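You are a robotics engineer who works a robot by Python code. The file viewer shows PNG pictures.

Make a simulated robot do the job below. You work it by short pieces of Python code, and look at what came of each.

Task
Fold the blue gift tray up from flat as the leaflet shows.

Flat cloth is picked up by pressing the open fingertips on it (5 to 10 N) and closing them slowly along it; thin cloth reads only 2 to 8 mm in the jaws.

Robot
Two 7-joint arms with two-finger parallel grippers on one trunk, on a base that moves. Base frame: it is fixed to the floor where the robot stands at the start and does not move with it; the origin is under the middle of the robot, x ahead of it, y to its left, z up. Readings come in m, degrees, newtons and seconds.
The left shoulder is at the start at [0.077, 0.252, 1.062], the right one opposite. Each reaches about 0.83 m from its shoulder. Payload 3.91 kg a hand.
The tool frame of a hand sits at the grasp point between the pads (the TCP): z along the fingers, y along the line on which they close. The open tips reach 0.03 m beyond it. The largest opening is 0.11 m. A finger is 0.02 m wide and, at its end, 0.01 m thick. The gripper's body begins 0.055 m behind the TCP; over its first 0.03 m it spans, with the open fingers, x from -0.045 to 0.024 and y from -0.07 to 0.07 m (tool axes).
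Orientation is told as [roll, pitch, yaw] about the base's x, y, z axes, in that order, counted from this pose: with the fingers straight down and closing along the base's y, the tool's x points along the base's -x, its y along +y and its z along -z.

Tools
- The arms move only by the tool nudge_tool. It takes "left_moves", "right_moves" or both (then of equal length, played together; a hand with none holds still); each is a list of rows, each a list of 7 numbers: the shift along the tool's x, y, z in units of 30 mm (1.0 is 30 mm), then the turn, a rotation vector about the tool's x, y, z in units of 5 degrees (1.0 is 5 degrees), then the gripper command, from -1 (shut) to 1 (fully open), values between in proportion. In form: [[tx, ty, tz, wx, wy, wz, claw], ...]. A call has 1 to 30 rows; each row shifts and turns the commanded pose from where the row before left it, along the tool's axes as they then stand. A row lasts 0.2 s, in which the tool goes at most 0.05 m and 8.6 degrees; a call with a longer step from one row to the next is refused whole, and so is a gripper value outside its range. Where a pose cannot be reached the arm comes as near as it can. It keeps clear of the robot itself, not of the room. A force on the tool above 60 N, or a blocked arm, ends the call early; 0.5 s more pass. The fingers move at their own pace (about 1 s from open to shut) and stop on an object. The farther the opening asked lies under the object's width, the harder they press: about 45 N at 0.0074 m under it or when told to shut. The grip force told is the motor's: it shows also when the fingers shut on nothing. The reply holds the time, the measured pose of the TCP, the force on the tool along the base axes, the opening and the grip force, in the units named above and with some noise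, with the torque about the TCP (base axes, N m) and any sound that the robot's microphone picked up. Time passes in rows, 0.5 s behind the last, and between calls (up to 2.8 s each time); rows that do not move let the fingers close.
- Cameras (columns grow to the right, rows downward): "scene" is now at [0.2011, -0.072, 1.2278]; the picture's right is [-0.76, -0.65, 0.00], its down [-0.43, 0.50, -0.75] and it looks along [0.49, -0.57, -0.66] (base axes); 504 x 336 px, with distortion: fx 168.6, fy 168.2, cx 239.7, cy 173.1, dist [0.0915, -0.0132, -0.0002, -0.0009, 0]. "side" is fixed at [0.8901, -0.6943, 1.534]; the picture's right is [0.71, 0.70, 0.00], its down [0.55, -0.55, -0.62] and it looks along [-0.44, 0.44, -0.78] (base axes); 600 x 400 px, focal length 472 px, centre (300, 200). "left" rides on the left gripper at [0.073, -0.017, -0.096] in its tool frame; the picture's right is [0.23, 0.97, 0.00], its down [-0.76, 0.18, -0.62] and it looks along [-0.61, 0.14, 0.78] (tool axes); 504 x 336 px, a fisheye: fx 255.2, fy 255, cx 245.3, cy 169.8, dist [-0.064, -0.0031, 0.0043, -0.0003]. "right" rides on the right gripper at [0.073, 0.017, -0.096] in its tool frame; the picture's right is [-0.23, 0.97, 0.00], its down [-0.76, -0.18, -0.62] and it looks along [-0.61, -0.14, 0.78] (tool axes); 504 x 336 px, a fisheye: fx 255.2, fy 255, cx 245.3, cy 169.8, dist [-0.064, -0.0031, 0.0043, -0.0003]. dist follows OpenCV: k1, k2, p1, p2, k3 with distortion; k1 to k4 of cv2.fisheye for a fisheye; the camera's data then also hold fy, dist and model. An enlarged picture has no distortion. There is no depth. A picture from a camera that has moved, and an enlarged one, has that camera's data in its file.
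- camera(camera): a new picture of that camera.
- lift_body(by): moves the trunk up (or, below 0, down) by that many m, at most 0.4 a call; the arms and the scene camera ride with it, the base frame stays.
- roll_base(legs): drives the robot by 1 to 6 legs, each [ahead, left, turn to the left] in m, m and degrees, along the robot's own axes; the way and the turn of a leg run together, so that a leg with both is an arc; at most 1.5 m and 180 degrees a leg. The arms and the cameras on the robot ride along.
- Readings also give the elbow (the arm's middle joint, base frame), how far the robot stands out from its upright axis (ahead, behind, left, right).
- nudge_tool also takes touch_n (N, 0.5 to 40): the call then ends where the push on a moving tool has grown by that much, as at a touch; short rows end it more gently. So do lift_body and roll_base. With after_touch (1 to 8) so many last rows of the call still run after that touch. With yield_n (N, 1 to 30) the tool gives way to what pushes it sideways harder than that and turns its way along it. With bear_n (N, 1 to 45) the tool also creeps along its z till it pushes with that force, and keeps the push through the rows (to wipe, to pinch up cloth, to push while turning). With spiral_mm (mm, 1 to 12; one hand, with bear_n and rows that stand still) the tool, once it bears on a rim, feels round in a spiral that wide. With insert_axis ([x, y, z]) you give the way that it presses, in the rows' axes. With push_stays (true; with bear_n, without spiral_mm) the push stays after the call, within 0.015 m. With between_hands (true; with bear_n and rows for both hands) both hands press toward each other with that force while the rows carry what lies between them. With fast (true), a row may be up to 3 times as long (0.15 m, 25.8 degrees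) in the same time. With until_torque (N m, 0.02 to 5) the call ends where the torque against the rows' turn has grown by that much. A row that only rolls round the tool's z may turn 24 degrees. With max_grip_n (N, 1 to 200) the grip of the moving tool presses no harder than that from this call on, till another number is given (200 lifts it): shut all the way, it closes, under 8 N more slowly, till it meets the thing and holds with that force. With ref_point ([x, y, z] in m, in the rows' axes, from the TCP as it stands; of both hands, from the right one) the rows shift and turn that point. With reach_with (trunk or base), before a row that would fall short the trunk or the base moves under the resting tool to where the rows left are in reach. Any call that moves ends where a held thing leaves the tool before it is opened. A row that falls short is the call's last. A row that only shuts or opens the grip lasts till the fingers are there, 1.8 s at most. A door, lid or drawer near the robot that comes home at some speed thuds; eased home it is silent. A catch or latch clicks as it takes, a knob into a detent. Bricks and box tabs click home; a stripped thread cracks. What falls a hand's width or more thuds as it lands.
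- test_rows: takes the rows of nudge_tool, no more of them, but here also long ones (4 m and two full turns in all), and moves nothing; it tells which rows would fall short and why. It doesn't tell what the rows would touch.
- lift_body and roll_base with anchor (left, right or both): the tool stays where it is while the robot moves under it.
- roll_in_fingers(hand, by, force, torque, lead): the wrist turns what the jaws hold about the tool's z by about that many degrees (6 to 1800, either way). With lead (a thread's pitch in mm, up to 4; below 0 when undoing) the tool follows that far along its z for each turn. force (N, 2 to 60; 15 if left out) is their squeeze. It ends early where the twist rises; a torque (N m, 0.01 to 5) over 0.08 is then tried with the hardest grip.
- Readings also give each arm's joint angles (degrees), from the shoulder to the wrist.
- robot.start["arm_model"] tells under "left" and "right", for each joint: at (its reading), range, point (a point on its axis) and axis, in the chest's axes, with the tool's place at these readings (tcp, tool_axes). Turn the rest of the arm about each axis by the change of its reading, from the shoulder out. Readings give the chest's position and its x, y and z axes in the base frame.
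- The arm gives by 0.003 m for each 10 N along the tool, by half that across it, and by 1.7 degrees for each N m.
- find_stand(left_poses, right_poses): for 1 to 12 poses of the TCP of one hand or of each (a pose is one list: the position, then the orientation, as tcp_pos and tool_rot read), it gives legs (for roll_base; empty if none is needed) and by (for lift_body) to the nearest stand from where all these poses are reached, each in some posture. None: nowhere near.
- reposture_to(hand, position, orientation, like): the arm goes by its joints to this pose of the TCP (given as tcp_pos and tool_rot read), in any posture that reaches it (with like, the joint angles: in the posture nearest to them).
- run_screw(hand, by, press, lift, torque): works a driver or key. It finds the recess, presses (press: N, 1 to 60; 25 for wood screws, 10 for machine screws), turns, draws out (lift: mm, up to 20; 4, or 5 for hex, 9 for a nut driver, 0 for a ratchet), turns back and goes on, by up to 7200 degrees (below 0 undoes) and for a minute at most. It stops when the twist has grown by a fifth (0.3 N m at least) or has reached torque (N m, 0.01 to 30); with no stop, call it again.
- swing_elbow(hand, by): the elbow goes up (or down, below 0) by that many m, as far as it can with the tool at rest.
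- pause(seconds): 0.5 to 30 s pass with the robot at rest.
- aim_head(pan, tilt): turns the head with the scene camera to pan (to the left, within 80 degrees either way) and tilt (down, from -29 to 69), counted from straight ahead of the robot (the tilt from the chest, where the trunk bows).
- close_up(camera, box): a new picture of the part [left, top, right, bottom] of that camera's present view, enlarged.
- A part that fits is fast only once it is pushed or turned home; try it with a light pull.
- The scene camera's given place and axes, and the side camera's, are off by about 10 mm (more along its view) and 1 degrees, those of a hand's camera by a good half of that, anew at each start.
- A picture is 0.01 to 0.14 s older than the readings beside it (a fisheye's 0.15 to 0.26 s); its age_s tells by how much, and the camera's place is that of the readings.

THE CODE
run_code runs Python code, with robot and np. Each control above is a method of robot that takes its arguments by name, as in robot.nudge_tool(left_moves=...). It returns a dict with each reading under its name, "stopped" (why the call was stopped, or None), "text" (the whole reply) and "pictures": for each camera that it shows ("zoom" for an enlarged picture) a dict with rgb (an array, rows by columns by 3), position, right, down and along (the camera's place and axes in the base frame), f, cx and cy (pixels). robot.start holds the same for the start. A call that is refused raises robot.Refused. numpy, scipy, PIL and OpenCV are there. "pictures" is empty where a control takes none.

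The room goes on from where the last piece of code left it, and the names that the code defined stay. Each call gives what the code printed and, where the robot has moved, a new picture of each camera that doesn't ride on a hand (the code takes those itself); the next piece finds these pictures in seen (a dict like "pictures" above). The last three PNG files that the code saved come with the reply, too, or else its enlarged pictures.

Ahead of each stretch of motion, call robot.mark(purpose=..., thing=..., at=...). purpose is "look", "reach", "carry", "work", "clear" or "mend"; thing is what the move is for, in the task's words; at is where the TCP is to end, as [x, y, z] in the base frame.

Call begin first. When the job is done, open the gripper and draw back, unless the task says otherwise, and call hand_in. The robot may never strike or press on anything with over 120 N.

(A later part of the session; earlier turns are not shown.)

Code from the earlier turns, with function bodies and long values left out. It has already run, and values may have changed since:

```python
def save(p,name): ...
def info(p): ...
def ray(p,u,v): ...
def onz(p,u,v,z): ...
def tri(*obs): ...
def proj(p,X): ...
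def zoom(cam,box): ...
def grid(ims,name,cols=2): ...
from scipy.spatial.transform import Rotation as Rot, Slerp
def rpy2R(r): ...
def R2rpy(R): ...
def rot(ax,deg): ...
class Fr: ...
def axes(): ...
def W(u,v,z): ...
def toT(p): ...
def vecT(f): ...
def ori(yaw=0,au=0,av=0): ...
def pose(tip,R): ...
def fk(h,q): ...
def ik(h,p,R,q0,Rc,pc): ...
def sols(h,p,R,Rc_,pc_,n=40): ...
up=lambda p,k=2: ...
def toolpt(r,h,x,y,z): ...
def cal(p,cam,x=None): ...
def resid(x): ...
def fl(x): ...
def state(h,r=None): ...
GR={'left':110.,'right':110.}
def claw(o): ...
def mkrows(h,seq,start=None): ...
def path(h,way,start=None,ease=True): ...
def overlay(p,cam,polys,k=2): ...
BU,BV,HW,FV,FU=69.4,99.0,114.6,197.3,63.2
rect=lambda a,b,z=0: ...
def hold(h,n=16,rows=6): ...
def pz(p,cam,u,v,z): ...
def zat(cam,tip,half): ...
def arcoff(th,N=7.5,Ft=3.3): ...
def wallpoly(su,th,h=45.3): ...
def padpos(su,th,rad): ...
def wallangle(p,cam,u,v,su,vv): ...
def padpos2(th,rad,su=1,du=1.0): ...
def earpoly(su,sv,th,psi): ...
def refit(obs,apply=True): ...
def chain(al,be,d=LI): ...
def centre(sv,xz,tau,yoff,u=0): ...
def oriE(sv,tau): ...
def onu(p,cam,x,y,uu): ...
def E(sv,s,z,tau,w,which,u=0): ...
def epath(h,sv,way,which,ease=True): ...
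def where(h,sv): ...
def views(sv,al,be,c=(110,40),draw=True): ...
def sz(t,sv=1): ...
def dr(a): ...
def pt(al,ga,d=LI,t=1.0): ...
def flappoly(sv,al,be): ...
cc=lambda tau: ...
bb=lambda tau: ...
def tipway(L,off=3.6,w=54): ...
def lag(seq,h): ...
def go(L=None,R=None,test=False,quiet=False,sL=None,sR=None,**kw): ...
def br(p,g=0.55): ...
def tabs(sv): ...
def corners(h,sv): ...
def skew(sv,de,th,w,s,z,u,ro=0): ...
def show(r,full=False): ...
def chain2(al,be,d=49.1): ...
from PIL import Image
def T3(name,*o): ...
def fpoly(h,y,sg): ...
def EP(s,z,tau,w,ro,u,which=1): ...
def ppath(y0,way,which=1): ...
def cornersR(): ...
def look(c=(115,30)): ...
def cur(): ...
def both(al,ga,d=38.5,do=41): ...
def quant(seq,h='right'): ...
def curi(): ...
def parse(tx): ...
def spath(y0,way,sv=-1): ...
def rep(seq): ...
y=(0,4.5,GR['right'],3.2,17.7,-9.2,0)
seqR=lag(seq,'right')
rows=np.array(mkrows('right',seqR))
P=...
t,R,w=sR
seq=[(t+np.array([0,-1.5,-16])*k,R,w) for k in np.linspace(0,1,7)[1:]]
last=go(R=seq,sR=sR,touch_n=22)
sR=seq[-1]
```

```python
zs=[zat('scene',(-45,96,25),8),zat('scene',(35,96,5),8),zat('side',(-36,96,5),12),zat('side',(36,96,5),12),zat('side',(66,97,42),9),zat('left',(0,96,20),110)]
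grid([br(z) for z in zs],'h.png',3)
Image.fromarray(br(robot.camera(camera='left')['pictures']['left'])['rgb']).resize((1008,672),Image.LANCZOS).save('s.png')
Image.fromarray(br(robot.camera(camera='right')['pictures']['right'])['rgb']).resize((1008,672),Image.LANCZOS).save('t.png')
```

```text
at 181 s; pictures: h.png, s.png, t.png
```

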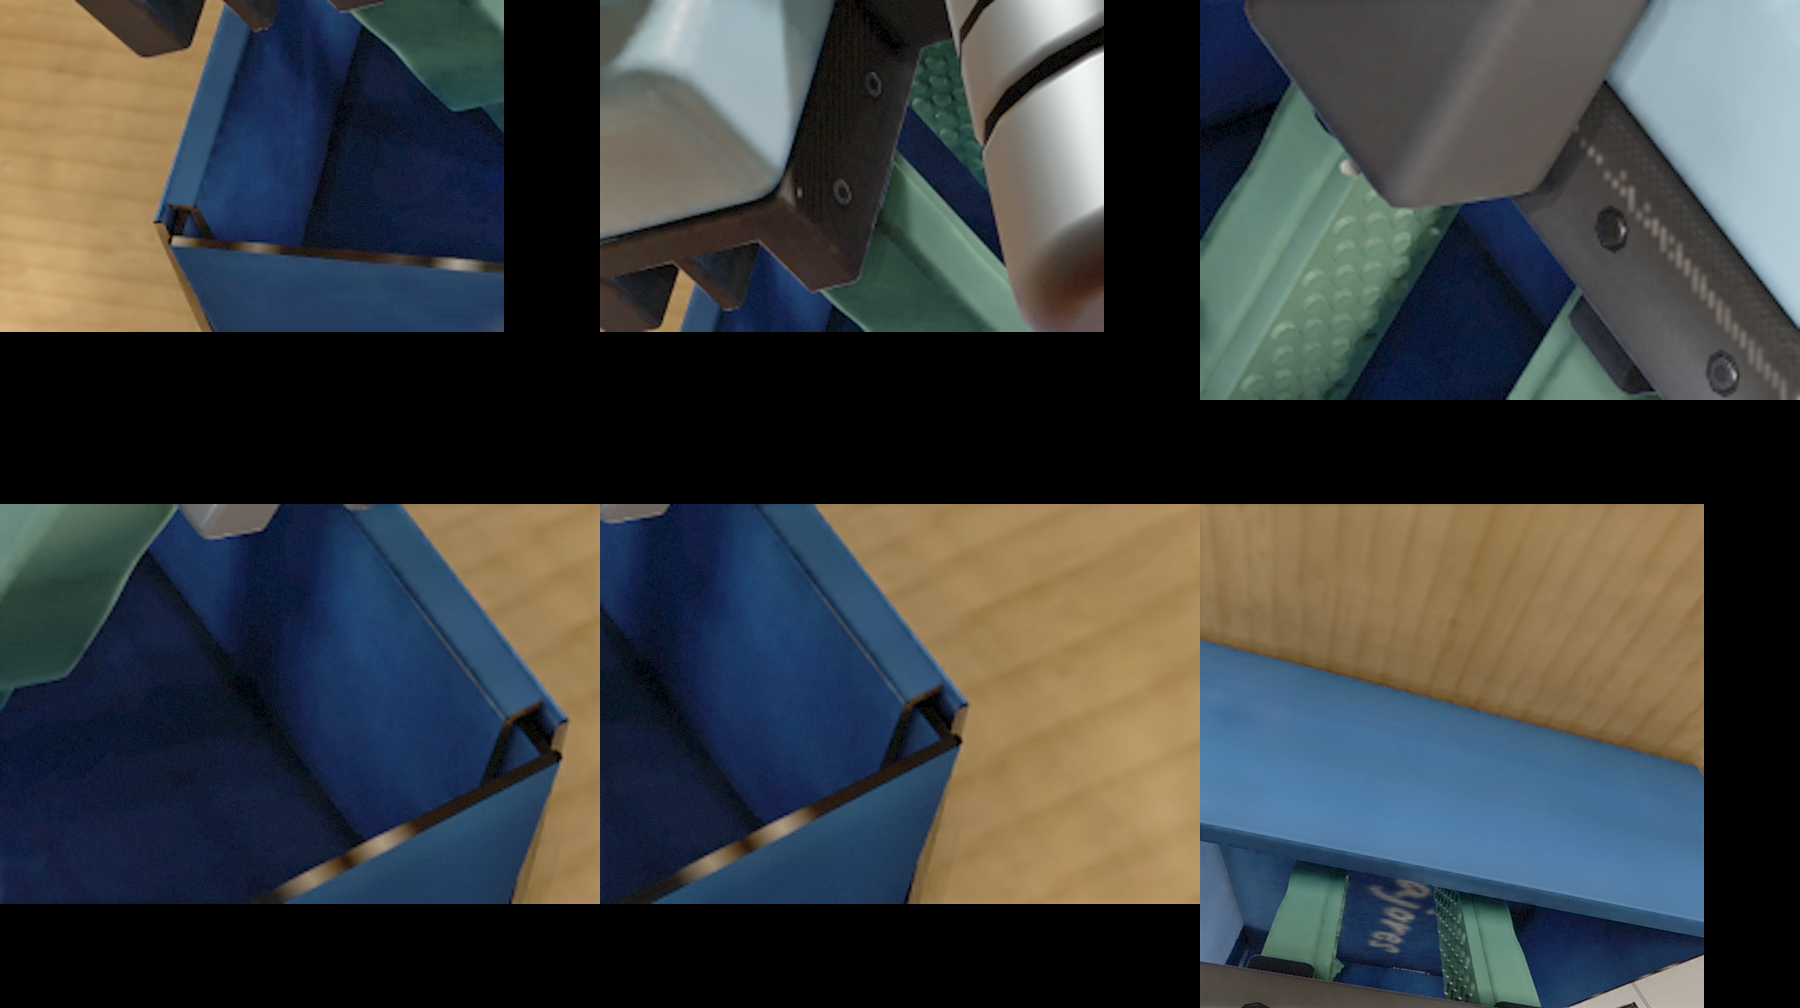

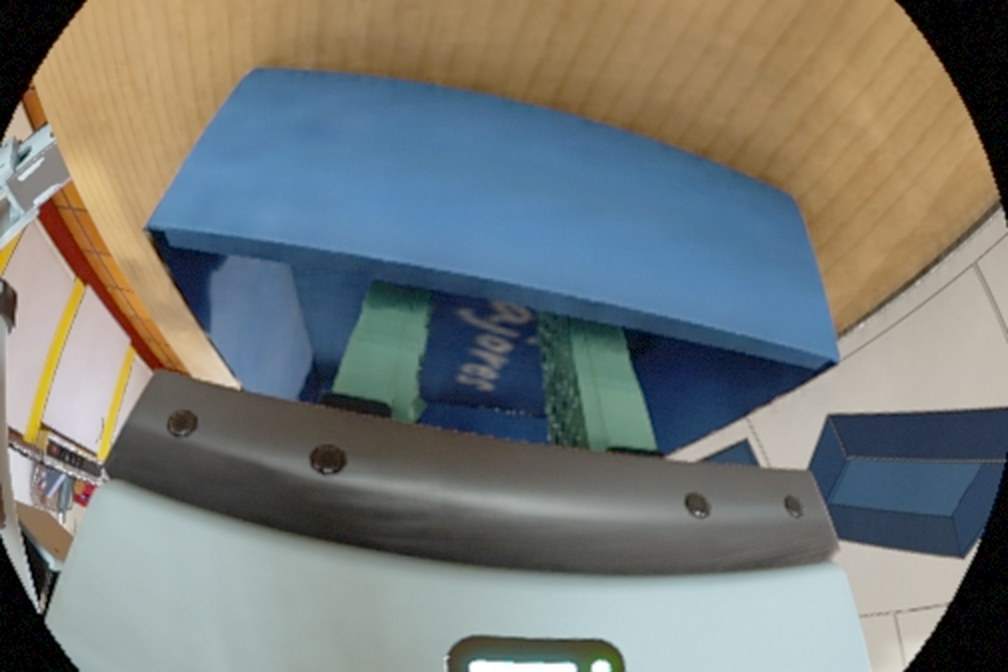

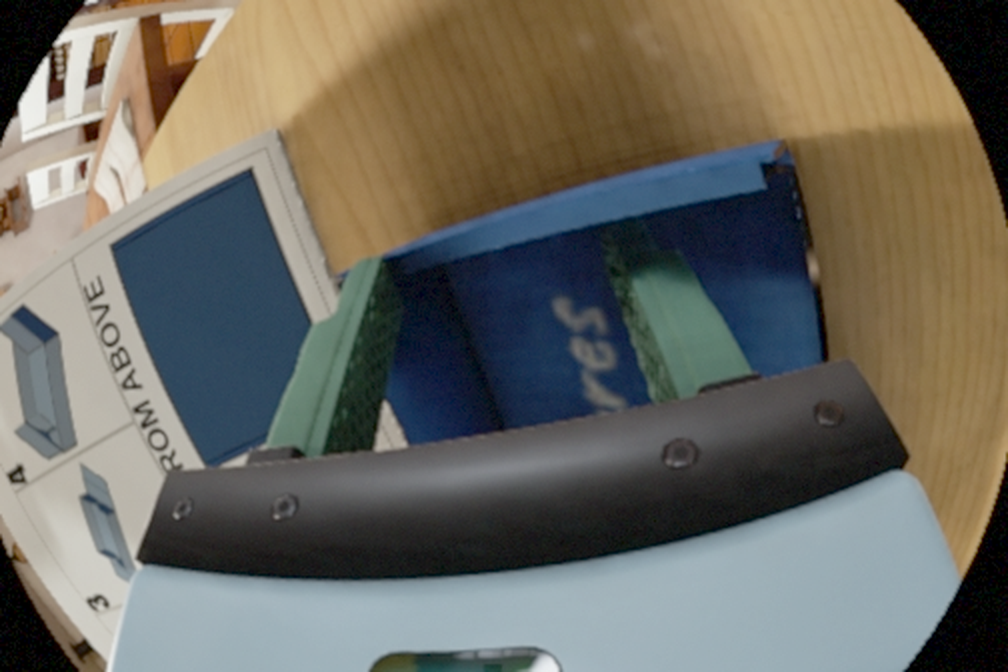

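```python
t,R,w=sR
way=[(2,t+np.array([0,2.5,13]),R,w),(2,t+np.array([0,10,26]),R,w),(3,t+np.array([-4,8,66]),R,w)]
seq=path('right',way,start=sR)
go(R=seq,sR=sR,test=True)
robot.mark(purpose='clear',thing='right end wall of the gift tray',at=pose(*seq[-1][:2])[:3])
last=go(R=seq,sR=sR); sR=seq[-1]
cornersR(); V=tabs(-1)
```

```text
every row is in reach
t=182.7 stop=None
 l tip [ 1.1 42.7  4.8] rpy [0.1, -25.6, -105.9] F [-2.7  0.4 21.6] M [-0.1   0.13 -0.01] open 0.0309 g 0.4 q [110, 35, -84, 98, 94, -69, -35]
 r tip [ 11.7 -83.8  85.6] rpy [-33.8, 13.8, 56.4] F [-0.   0.4  0.8] M [-0.01  0.02  0.01] open 0.0599 g 0.1 q [141, 8, -110, 105, 80, -95, 24]
  | right joints allow a turn about the tool's z of: [150.0, -190.0]
inner back [[-24.4, 11.4, 66.4], [-18.6, 29.4, 61.7]]
inner pad [[-16.1, 10.1, 71.8], [-10.3, 28.1, 67.1]]
outer pad [[33.7, 2.3, 104.1], [39.5, 20.3, 99.5]]
outer back [[42.0, 1.0, 109.5], [47.8, 19.0, 104.9]]
at 183 s; pictures: scene, side, h.png
```

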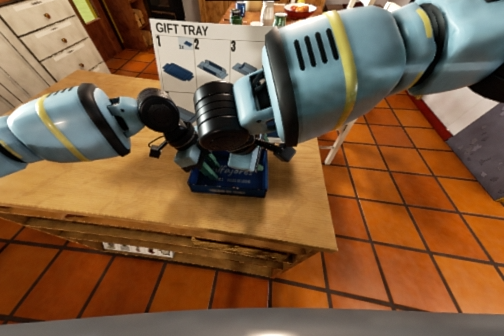

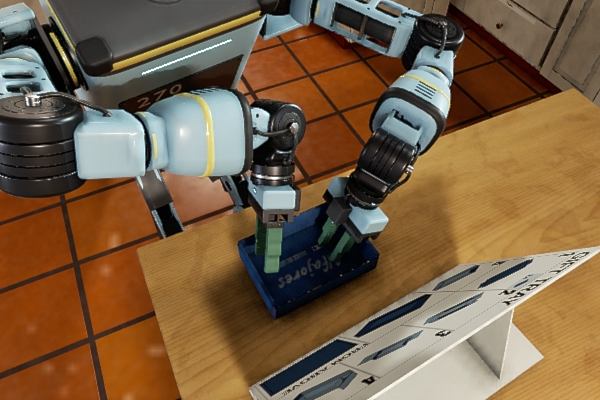

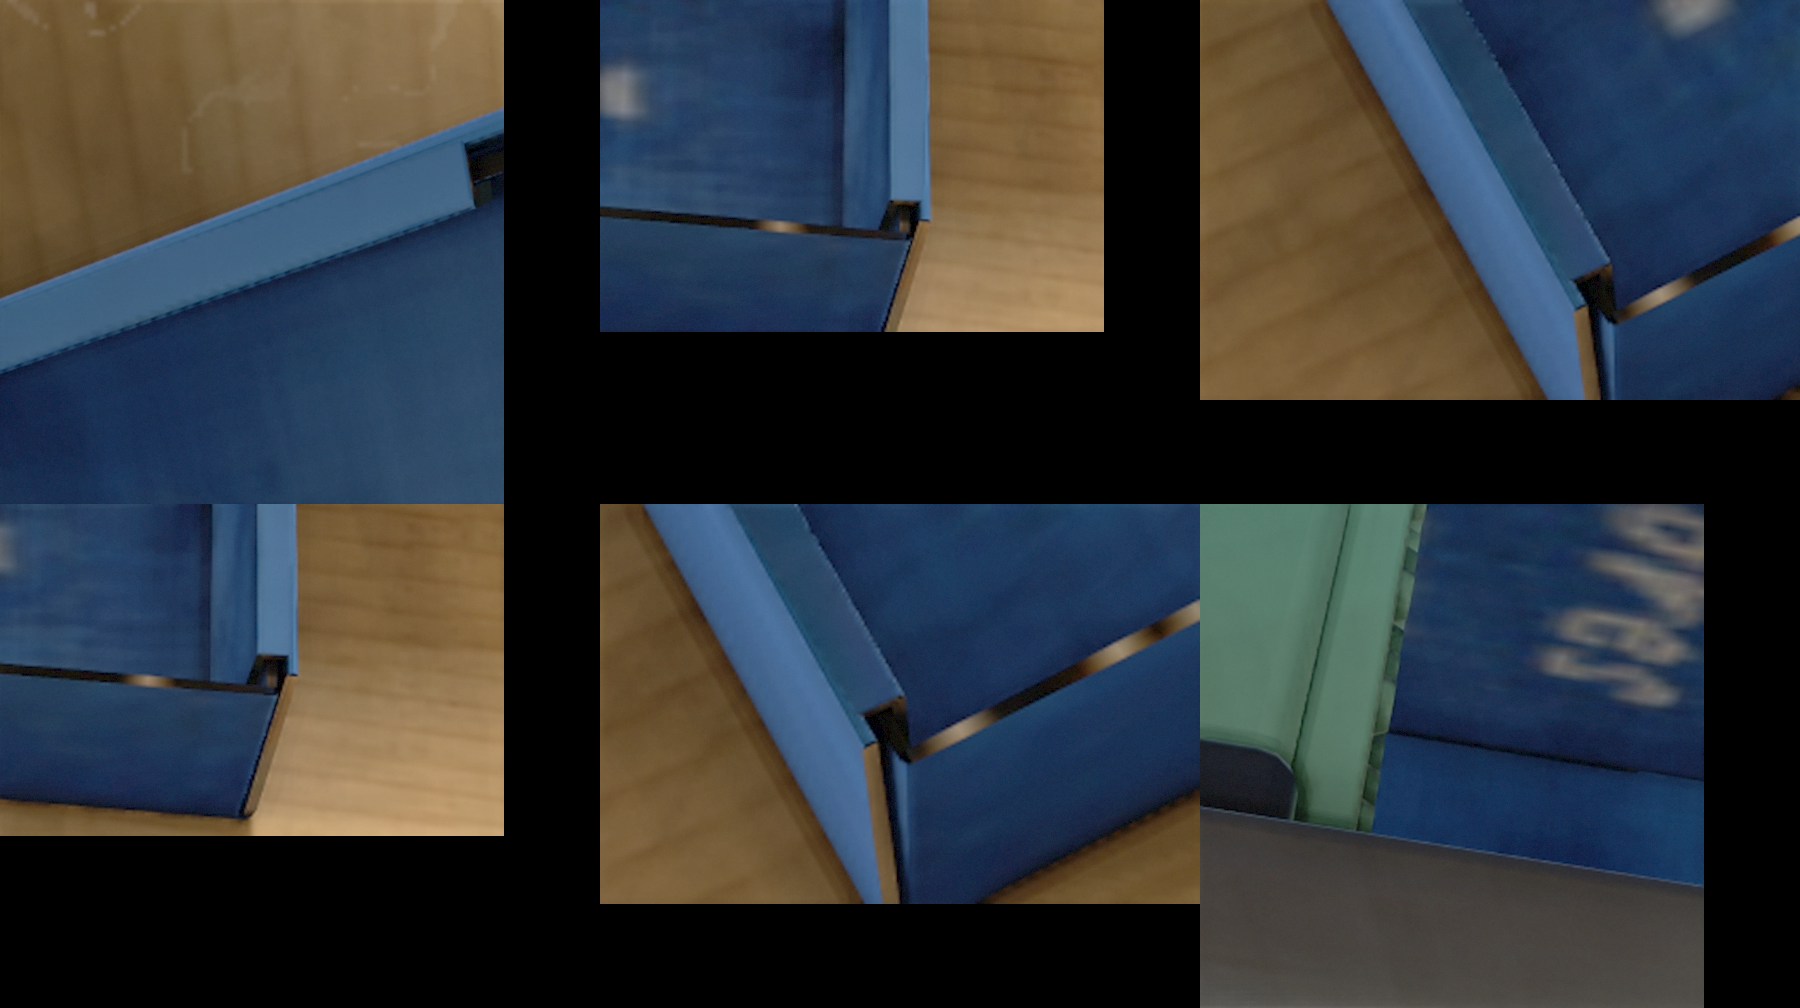

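```python
zs=[zat('right',(0,96,10),45),zat('left',(20,-96,5),22),zat('scene',(-45,96,25),6),zat('scene',(-45,-96,25),6),zat('side',(50,96,10),9),zat('side',(66,97,42),7)]
grid([br(z,0.45) for z in zs],'h.png',3)
Image.fromarray(br(robot.camera(camera='right')['pictures']['right'])['rgb']).resize((1008,672),Image.LANCZOS).save('t.png')
```

```text
at 183 s; pictures: h.png, t.png
```

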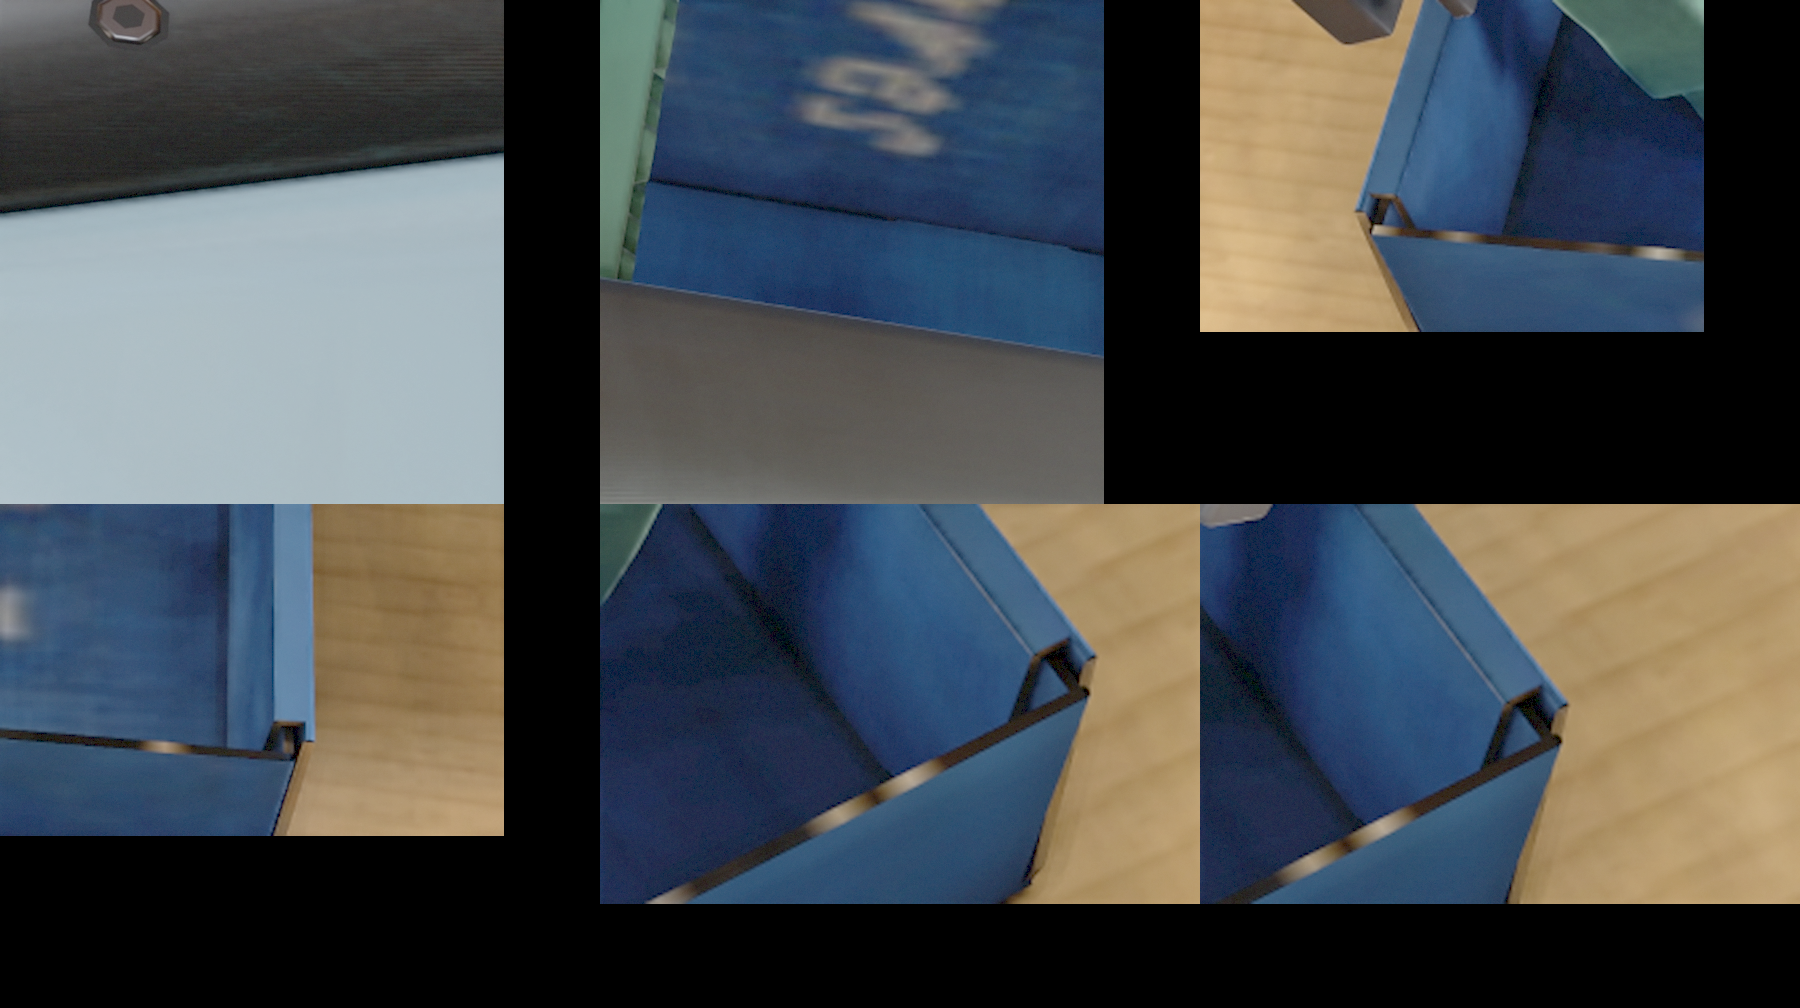

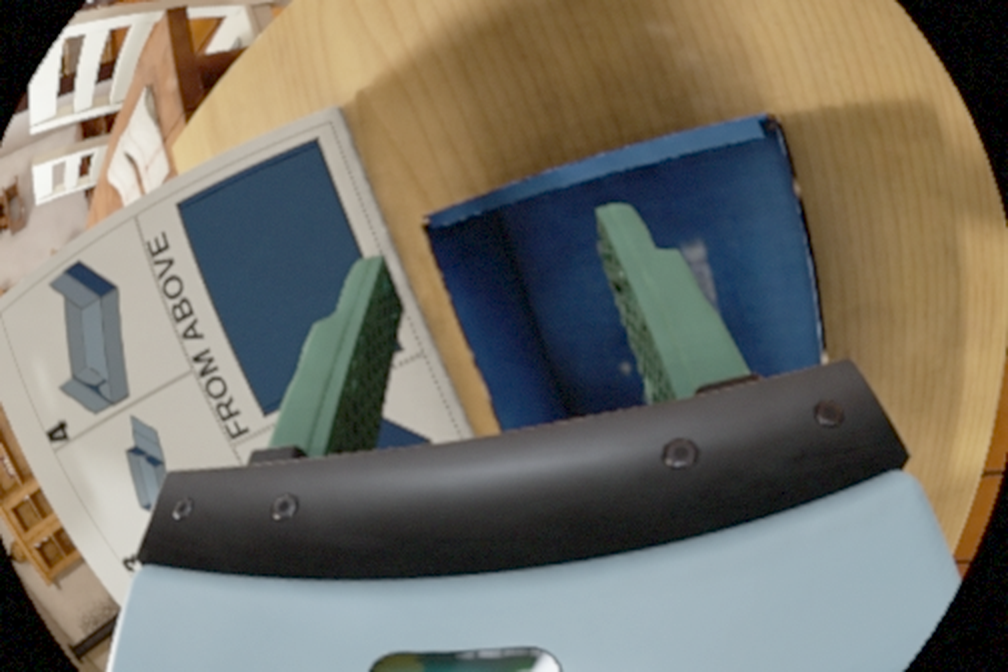

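```python
zl,zr,zs1,zs2=zs[2],zs[3],zs[4],zs[5]
print('L near bridge outer/inner',[sz(onu(zl,'scene',x,y,-63),1) for x,y in ((172,196),(196,195))],'outer wall top',sz(onu(zl,'scene',158,211,-68),1))
print('R near bridge outer/inner',[sz(onu(zr,'scene',x,y,-63),-1) for x,y in ((305,219),(273,218))],'outer wall top',sz(onu(zr,'scene',314,237,-68),-1))
print('L foot line scene',[fl(np.round(pz(zl,'scene',x,y,0.8),1)) for x,y in ((305,230),(332,130),(362,15))])
print('R foot line scene',[fl(np.round(pz(zr,'scene',x,y,0.8),1)) for x,y in ((227,240),(228,10))])
print('L foot line side',[fl(np.round(pz(zs1,'side',x,y,0.8),1)) for x,y in ((95,8),(288,270))],'outer foot',pz(zs1,'side',430,378,0))
print('L far bridge',[sz(onu(zs1,'side',x,y,63),1) for x,y in ((470,136),(436,150))],'outer wall top',sz(onu(zs1,'side',494,153,68),1))
print('R foot line left cam',[fl(np.round(pz(zs[1],'left',x,y,0.8),1)) for x,y in ((52,183),(300,221),(500,255))])
pl_=robot.camera(camera='left'); print([k for k in pl_ if k!='pictures'][:8])
p=pl_['pictures']['left']
z1=zat('left',(-62,99,25),60); z2=zat('left',(62,99,25),60); z3=zat('scene',(-66,99,25),7)
box=[[(-68,99,0),(68,99,0),(68,99,48),(-68,99,48),(-68,99,0)],[(-63,95,49),(63,95,49)]]
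grid([overlay(br(z),c,box,1) for z,c in ((z1,'left'),(z2,'left'),(z3,'scene'),(zs1,'side'))],'h.png',2)
```

```text
L near bridge outer/inner [(np.float64(-1.7), np.float64(43.9)), (np.float64(2.3), np.float64(44.8))] outer wall top (np.float64(-1.8), np.float64(47.3))
R near bridge outer/inner [(np.float64(-1.8), np.float64(43.6)), (np.float64(3.0), np.float64(43.2))] outer wall top (np.float64(-2.7), np.float64(46.8))
L foot line scene [[-41.1, 93.3, 0.8], [-20.0, 93.4, 0.8], [5.6, 93.8, 0.8]]
R foot line scene [[-42.0, -94.1, 0.8], [6.3, -94.0, 0.8]]
L foot line side [[11.3, 94.0, 0.8], [51.2, 93.6, 0.8]] outer foot [70.0765 99.9271  0.    ]
L far bridge [(np.float64(-5.4), np.float64(37.2)), (np.float64(-0.8), np.float64(37.9))] outer wall top (np.float64(-4.3), np.float64(41.6))
R foot line left cam [[-10.7, -92.0, 0.8], [25.2, -91.2, 0.8], [55.4, -91.9, 0.8]]
['stopped', 'text', 'taken']
at 183 s; pictures: h.png
```

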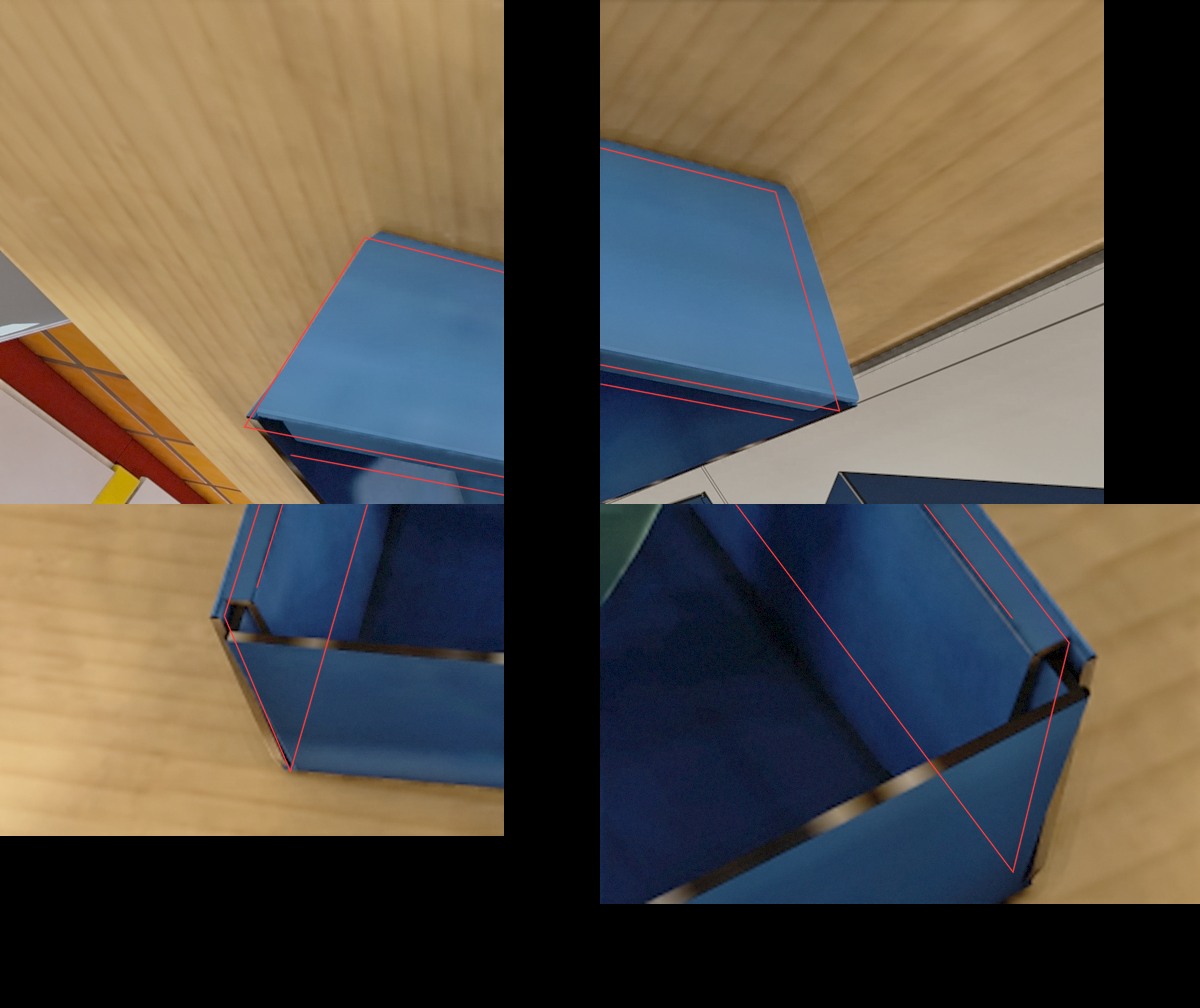

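```python
tl,Rl,wl=state('left'); sL=(tl+np.array([0,0,-12.]),Rl,30)
tA,RA,_=skew(1,81,33,60,16,25,-10.5,16); tB,RB,_=skew(1,81,33,60,5.8,23.5,-10.5,16)
Rm=Rot.from_rotvec(0.88*Rot.from_matrix(RB@Rl.T).as_rotvec()).as_matrix()@Rl
seqL=path('left',[(2,tl+np.array([0,0,11.]),Rl,30),(8,tA,Rm,60),(3,tB,RB,60)],start=sL)
seqR=path('right',[(13,(-10,-170,100),ori(90,au=25),110)])
for t,R,w in seqL:
    X,Y,Z=[vecT(R[:,i]) for i in range(3)]
    c=lambda y,x,z=0: (lambda q:fl(np.round((q[0],BV-q[1],q[2]),0)))(t+y*Y+x*X-z*Z)
    print(round(w),'in',c(-w/2,9.7),c(-w/2-10,-9.7),'up',c(-w/2,9.7,33),'out',c(w/2,9.7),c(w/2,-9.7))
go(L=seqL,R=seqR,sL=sL,test=True)
for h,sq,st in (('left',seqL,sL),('right',seqR,None)):
    rows=np.array(mkrows(h,sq,st)); print(np.round(np.linalg.norm(rows[:,3:6],axis=1)*5,1),np.round(np.linalg.norm(rows[:,:3],axis=1)*30,1))
print(vecT(seqR[-1][1][:,2]),vecT(seqR[-1][1][:,0]))
```

```text
30 in [-14.0, 47.0, -1.0] [-24.0, 65.0, 7.0] up [-14.0, 33.0, 29.0] out [16.0, 48.0, -1.0] [16.0, 65.0, 7.0]
30 in [-14.0, 47.0, 12.0] [-24.0, 65.0, 20.0] up [-14.0, 33.0, 41.0] out [16.0, 48.0, 12.0] [16.0, 65.0, 20.0]
34 in [-15.0, 46.0, 17.0] [-25.0, 64.0, 24.0] up [-16.0, 33.0, 47.0] out [19.0, 46.0, 17.0] [19.0, 64.0, 25.0]
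38 in [-15.0, 44.0, 21.0] [-25.0, 62.0, 27.0] up [-17.0, 32.0, 52.0] out [22.0, 42.0, 23.0] [22.0, 61.0, 30.0]
41 in [-15.0, 40.0, 24.0] [-24.0, 59.0, 28.0] up [-19.0, 31.0, 56.0] out [26.0, 37.0, 29.0] [27.0, 56.0, 35.0]
45 in [-13.0, 35.0, 26.0] [-22.0, 55.0, 28.0] up [-21.0, 30.0, 58.0] out [30.0, 31.0, 36.0] [32.0, 50.0, 39.0]
49 in [-12.0, 30.0, 28.0] [-19.0, 51.0, 26.0] up [-22.0, 29.0, 59.0] out [34.0, 24.0, 42.0] [36.0, 43.0, 43.0]
52 in [-11.0, 25.0, 28.0] [-17.0, 45.0, 24.0] up [-23.0, 28.0, 59.0] out [37.0, 18.0, 48.0] [40.0, 37.0, 47.0]
56 in [-10.0, 20.0, 27.0] [-15.0, 40.0, 21.0] up [-24.0, 26.0, 57.0] out [39.0, 12.0, 52.0] [44.0, 31.0, 50.0]
60 in [-11.0, 16.0, 26.0] [-15.0, 36.0, 18.0] up [-26.0, 25.0, 55.0] out [41.0, 8.0, 55.0] [46.0, 26.0, 52.0]
60 in [-11.0, 12.0, 25.0] [-14.0, 31.0, 16.0] up [-26.0, 22.0, 53.0] out [40.0, 3.0, 56.0] [45.0, 22.0, 52.0]
60 in [-11.0, 8.0, 24.0] [-13.0, 27.0, 14.0] up [-26.0, 19.0, 51.0] out [39.0, -0.0, 56.0] [45.0, 18.0, 52.0]
60 in [-10.0, 6.0, 24.0] [-13.0, 25.0, 14.0] up [-26.0, 17.0, 50.0] out [39.0, -2.0, 56.0] [45.0, 16.0, 52.0]
every row is in reach
[0.  0.  1.8 4.7 6.8 8.  8.4 7.9 6.6 4.4 3.1 2.5 1. ] [10.2 12.8  5.4  5.4  4.9  4.2  3.3  2.6  2.4  2.5  3.2  3.3  1.5]
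[0.9 2.6 3.9 5.  5.7 6.2 6.3 6.2 5.7 5.  3.9 2.6 0.9] [ 1.9  5.3  8.1 10.3 11.8 12.7 12.9 12.5 11.5  9.9  7.7  5.   1.8]
[-0.      0.4226 -0.9063] [-0.     -0.9063 -0.4226]
at 183 s; pictures: scene, side
```

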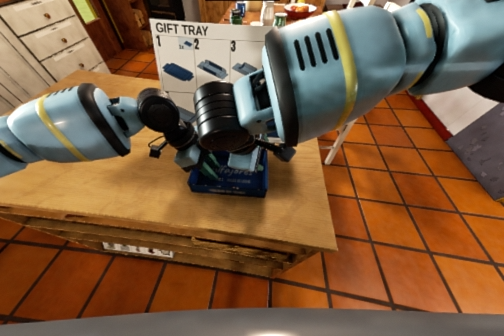

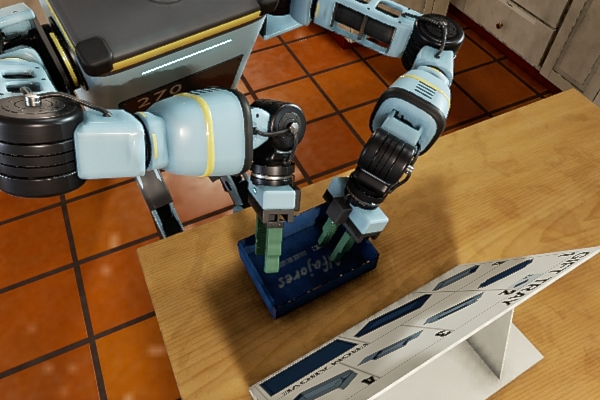

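```python
tB,RB,_=skew(1,81,33,60,7.5,23.5,-10.5,16)
seqL=path('left',[(2,tl+np.array([0,0,11.]),Rl,30),(8,tA,Rm,60),(3,tB,RB,60)],start=sL)
robot.mark(purpose='reach',thing='top of the left end wall of the gift tray',at=pose(*seqL[-1][:2])[:3])
last=go(L=seqL,R=seqR,sL=sL)
corners('left',1)
zs=[zat('right',(0,96,10),40),zat('right',(36,96,3),22),zat('right',(-36,96,3),22),zat('scene',(-45,96,25),8),zat('side',(50,96,25),14),zat('side',(66,-97,42),9)]
grid([br(z,0.5) for z in zs],'h.png',3); before=zs
```

```text
t=186.2 stop=None
 l tip [17.  86.4 39.6] rpy [33.8, 14.0, -87.9] F [-0.9 -0.1  0. ] M [ 0.02 -0.02 -0.02] open 0.0593 g 0.1 q [126, 20, -102, 111, 59, -99, 10]
 r tip [  -6.6 -169.7   99.5] rpy [-0.3, -25.1, 74.5] F [-0.  -0.6 -0.2] M [ 0.02 -0.    0.  ] open 0.11 g 0.1 q [131, 52, -95, 114, 106, -67, -25]
  | left joints allow a turn about the tool's z of: [190.0, -170.0]
  | right joints allow a turn about the tool's z of: [220.0, -150.0]
inner [[-10.5, 7.4, 26.0], [-4.8, 25.3, 21.3]]
outer [[38.8, -0.0, 58.0], [44.6, 17.9, 53.3]]
at 186 s; pictures: scene, side, h.png
```

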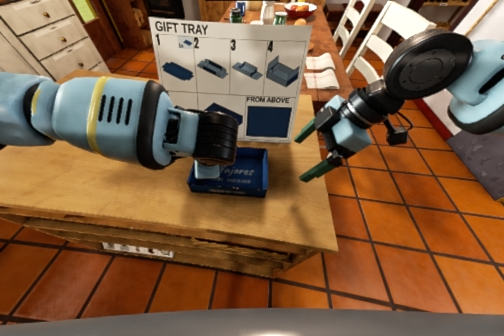

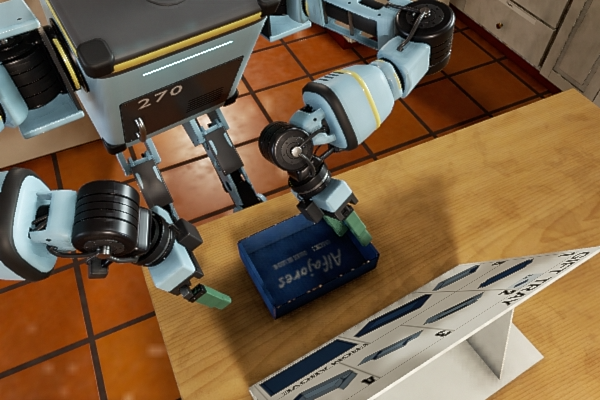

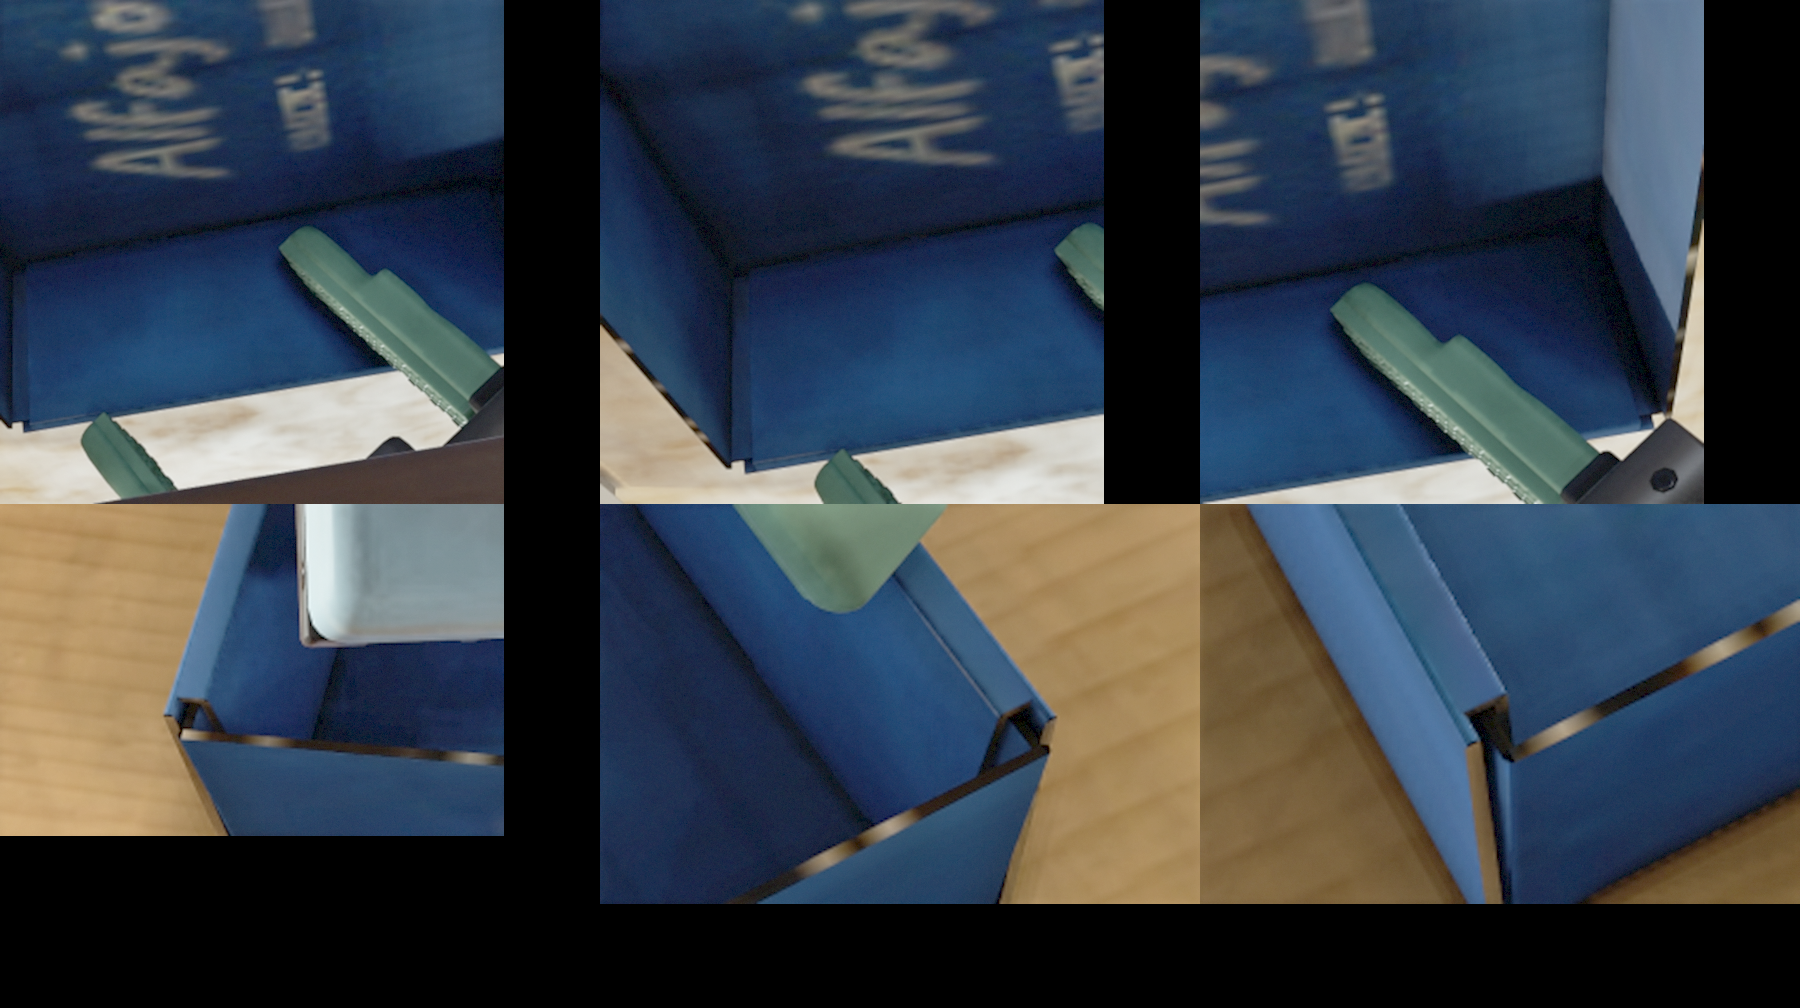

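```python
seq=path('left',[(3,*skew(1,81,33,60,4.2,18.5,-10.5,16)),(6,*skew(1,81,33,60,1.8,4,-10.5,16))])
robot.mark(purpose='work',thing='tabs of the left end wall, pressed home in their slots',at=pose(*seq[-1][:2])[:3])
last=go(L=seq,touch_n=28); sL=seq[-1]
corners('left',1)
zs=[zat('right',(0,96,10),40),zat('right',(36,96,3),22),zat('right',(-36,96,3),22),zat('scene',(-45,96,25),8),zat('side',(50,96,25),14),zat('side',(66,-97,42),9)]
grid([br(z,0.5) for z in zs],'h.png',3)
```

```text
t=188.2 stop=None
 l tip [17.5 92.  31.5] rpy [36.4, 13.2, -86.8] F [-1.  -0.3 20.4] M [ 0.33 -0.79 -0.04] open 0.0608 g 5.7 q [125, 20, -104, 112, 55, -98, 12]
 r tip [  -9.1 -169.5  101.4] rpy [-0.3, -25.2, 74.5] F [-0.3  0.   0.5] M [0.03 0.01 0.  ] open 0.11 g 0.0 q [131, 52, -95, 114, 106, -67, -25]
  | left joints allow a turn about the tool's z of: [200.0, -180.0]
inner [[-10.0, 2.1, 16.2], [-3.9, 20.0, 11.7]]
outer [[39.0, -5.9, 51.3], [45.1, 12.0, 46.9]]
at 188 s; pictures: scene, side, h.png
```

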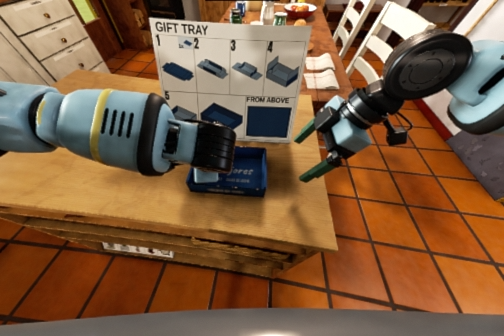

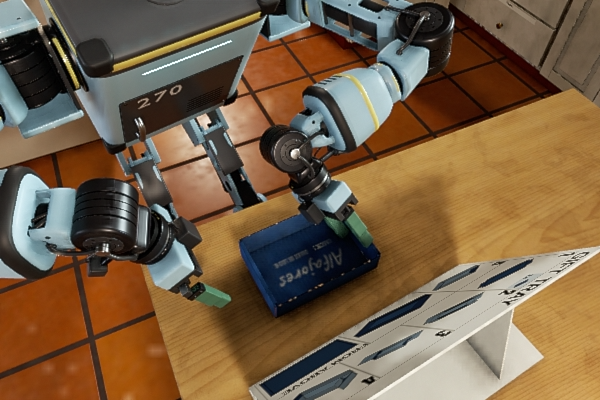

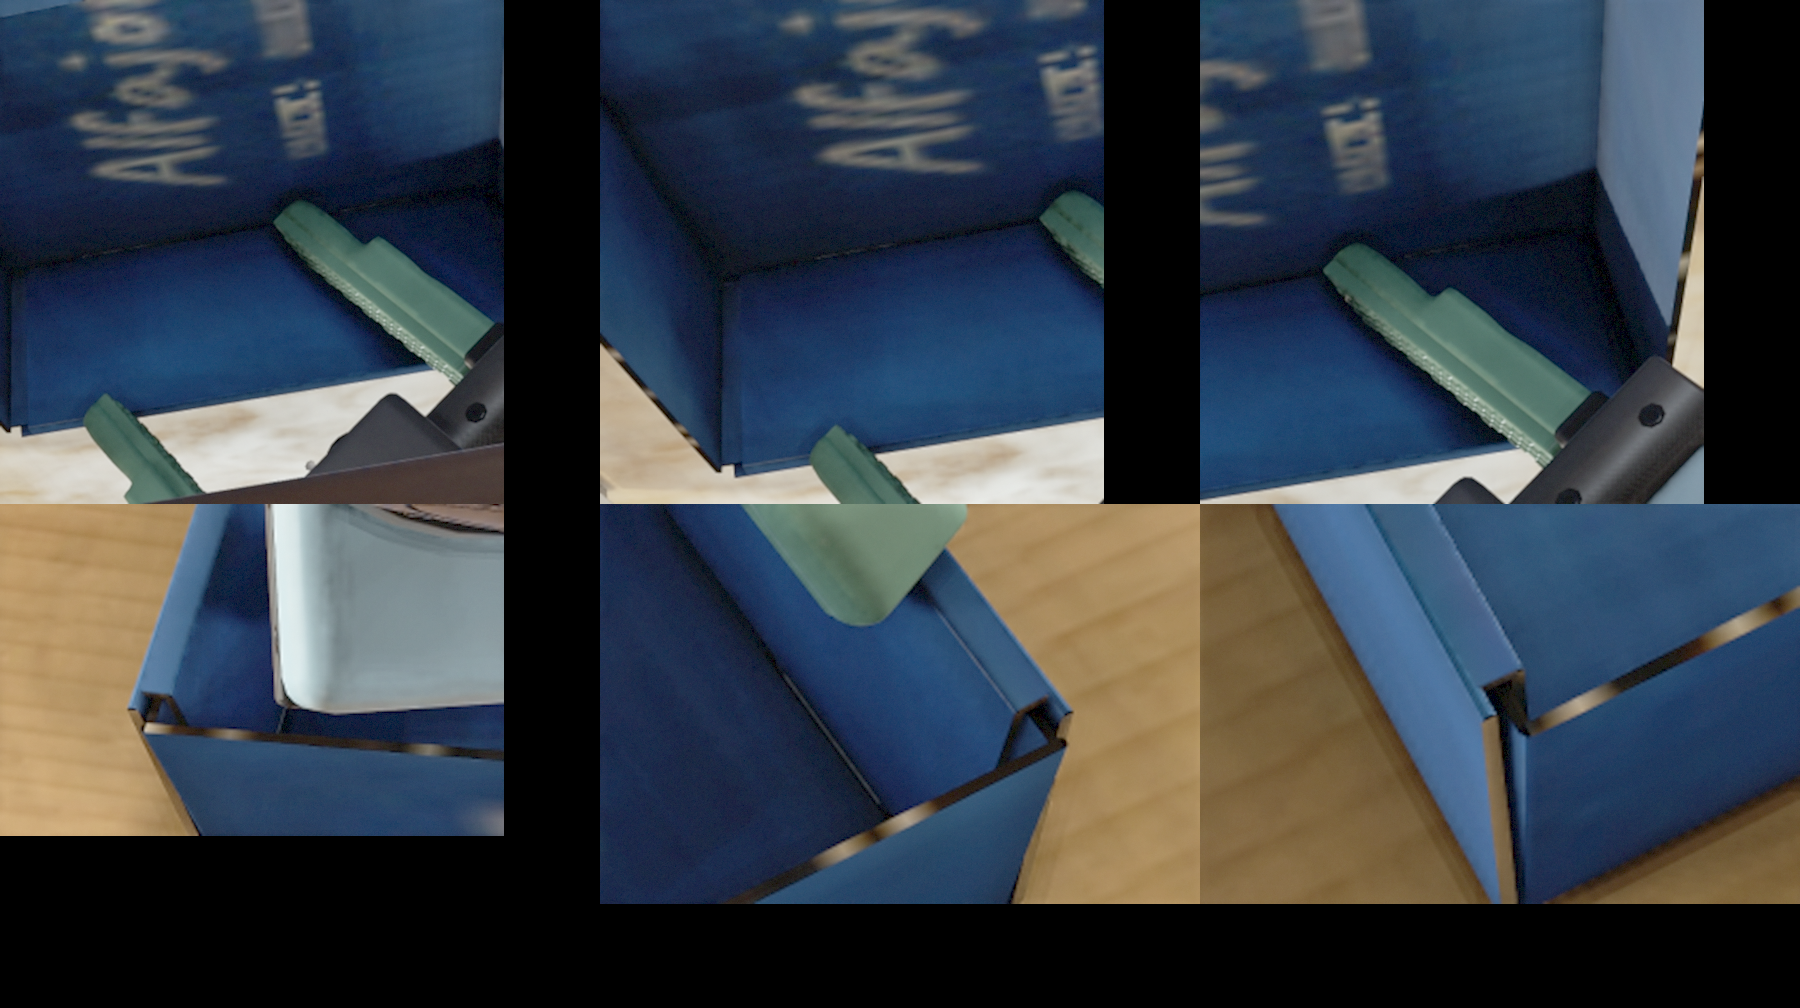

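```python
zs2=[zat('right',(36,99,1),14),zat('right',(60,99,1),14),zat('side',(36,99,1),7),zat('side',(66,103,46),5),zat('scene',(-66,103,46),4),zat('scene',(-66,-95,46),4)]
grid([br(z,0.4) for z in zs2],'h.png',3)
```

```text
at 188 s; pictures: h.png
```

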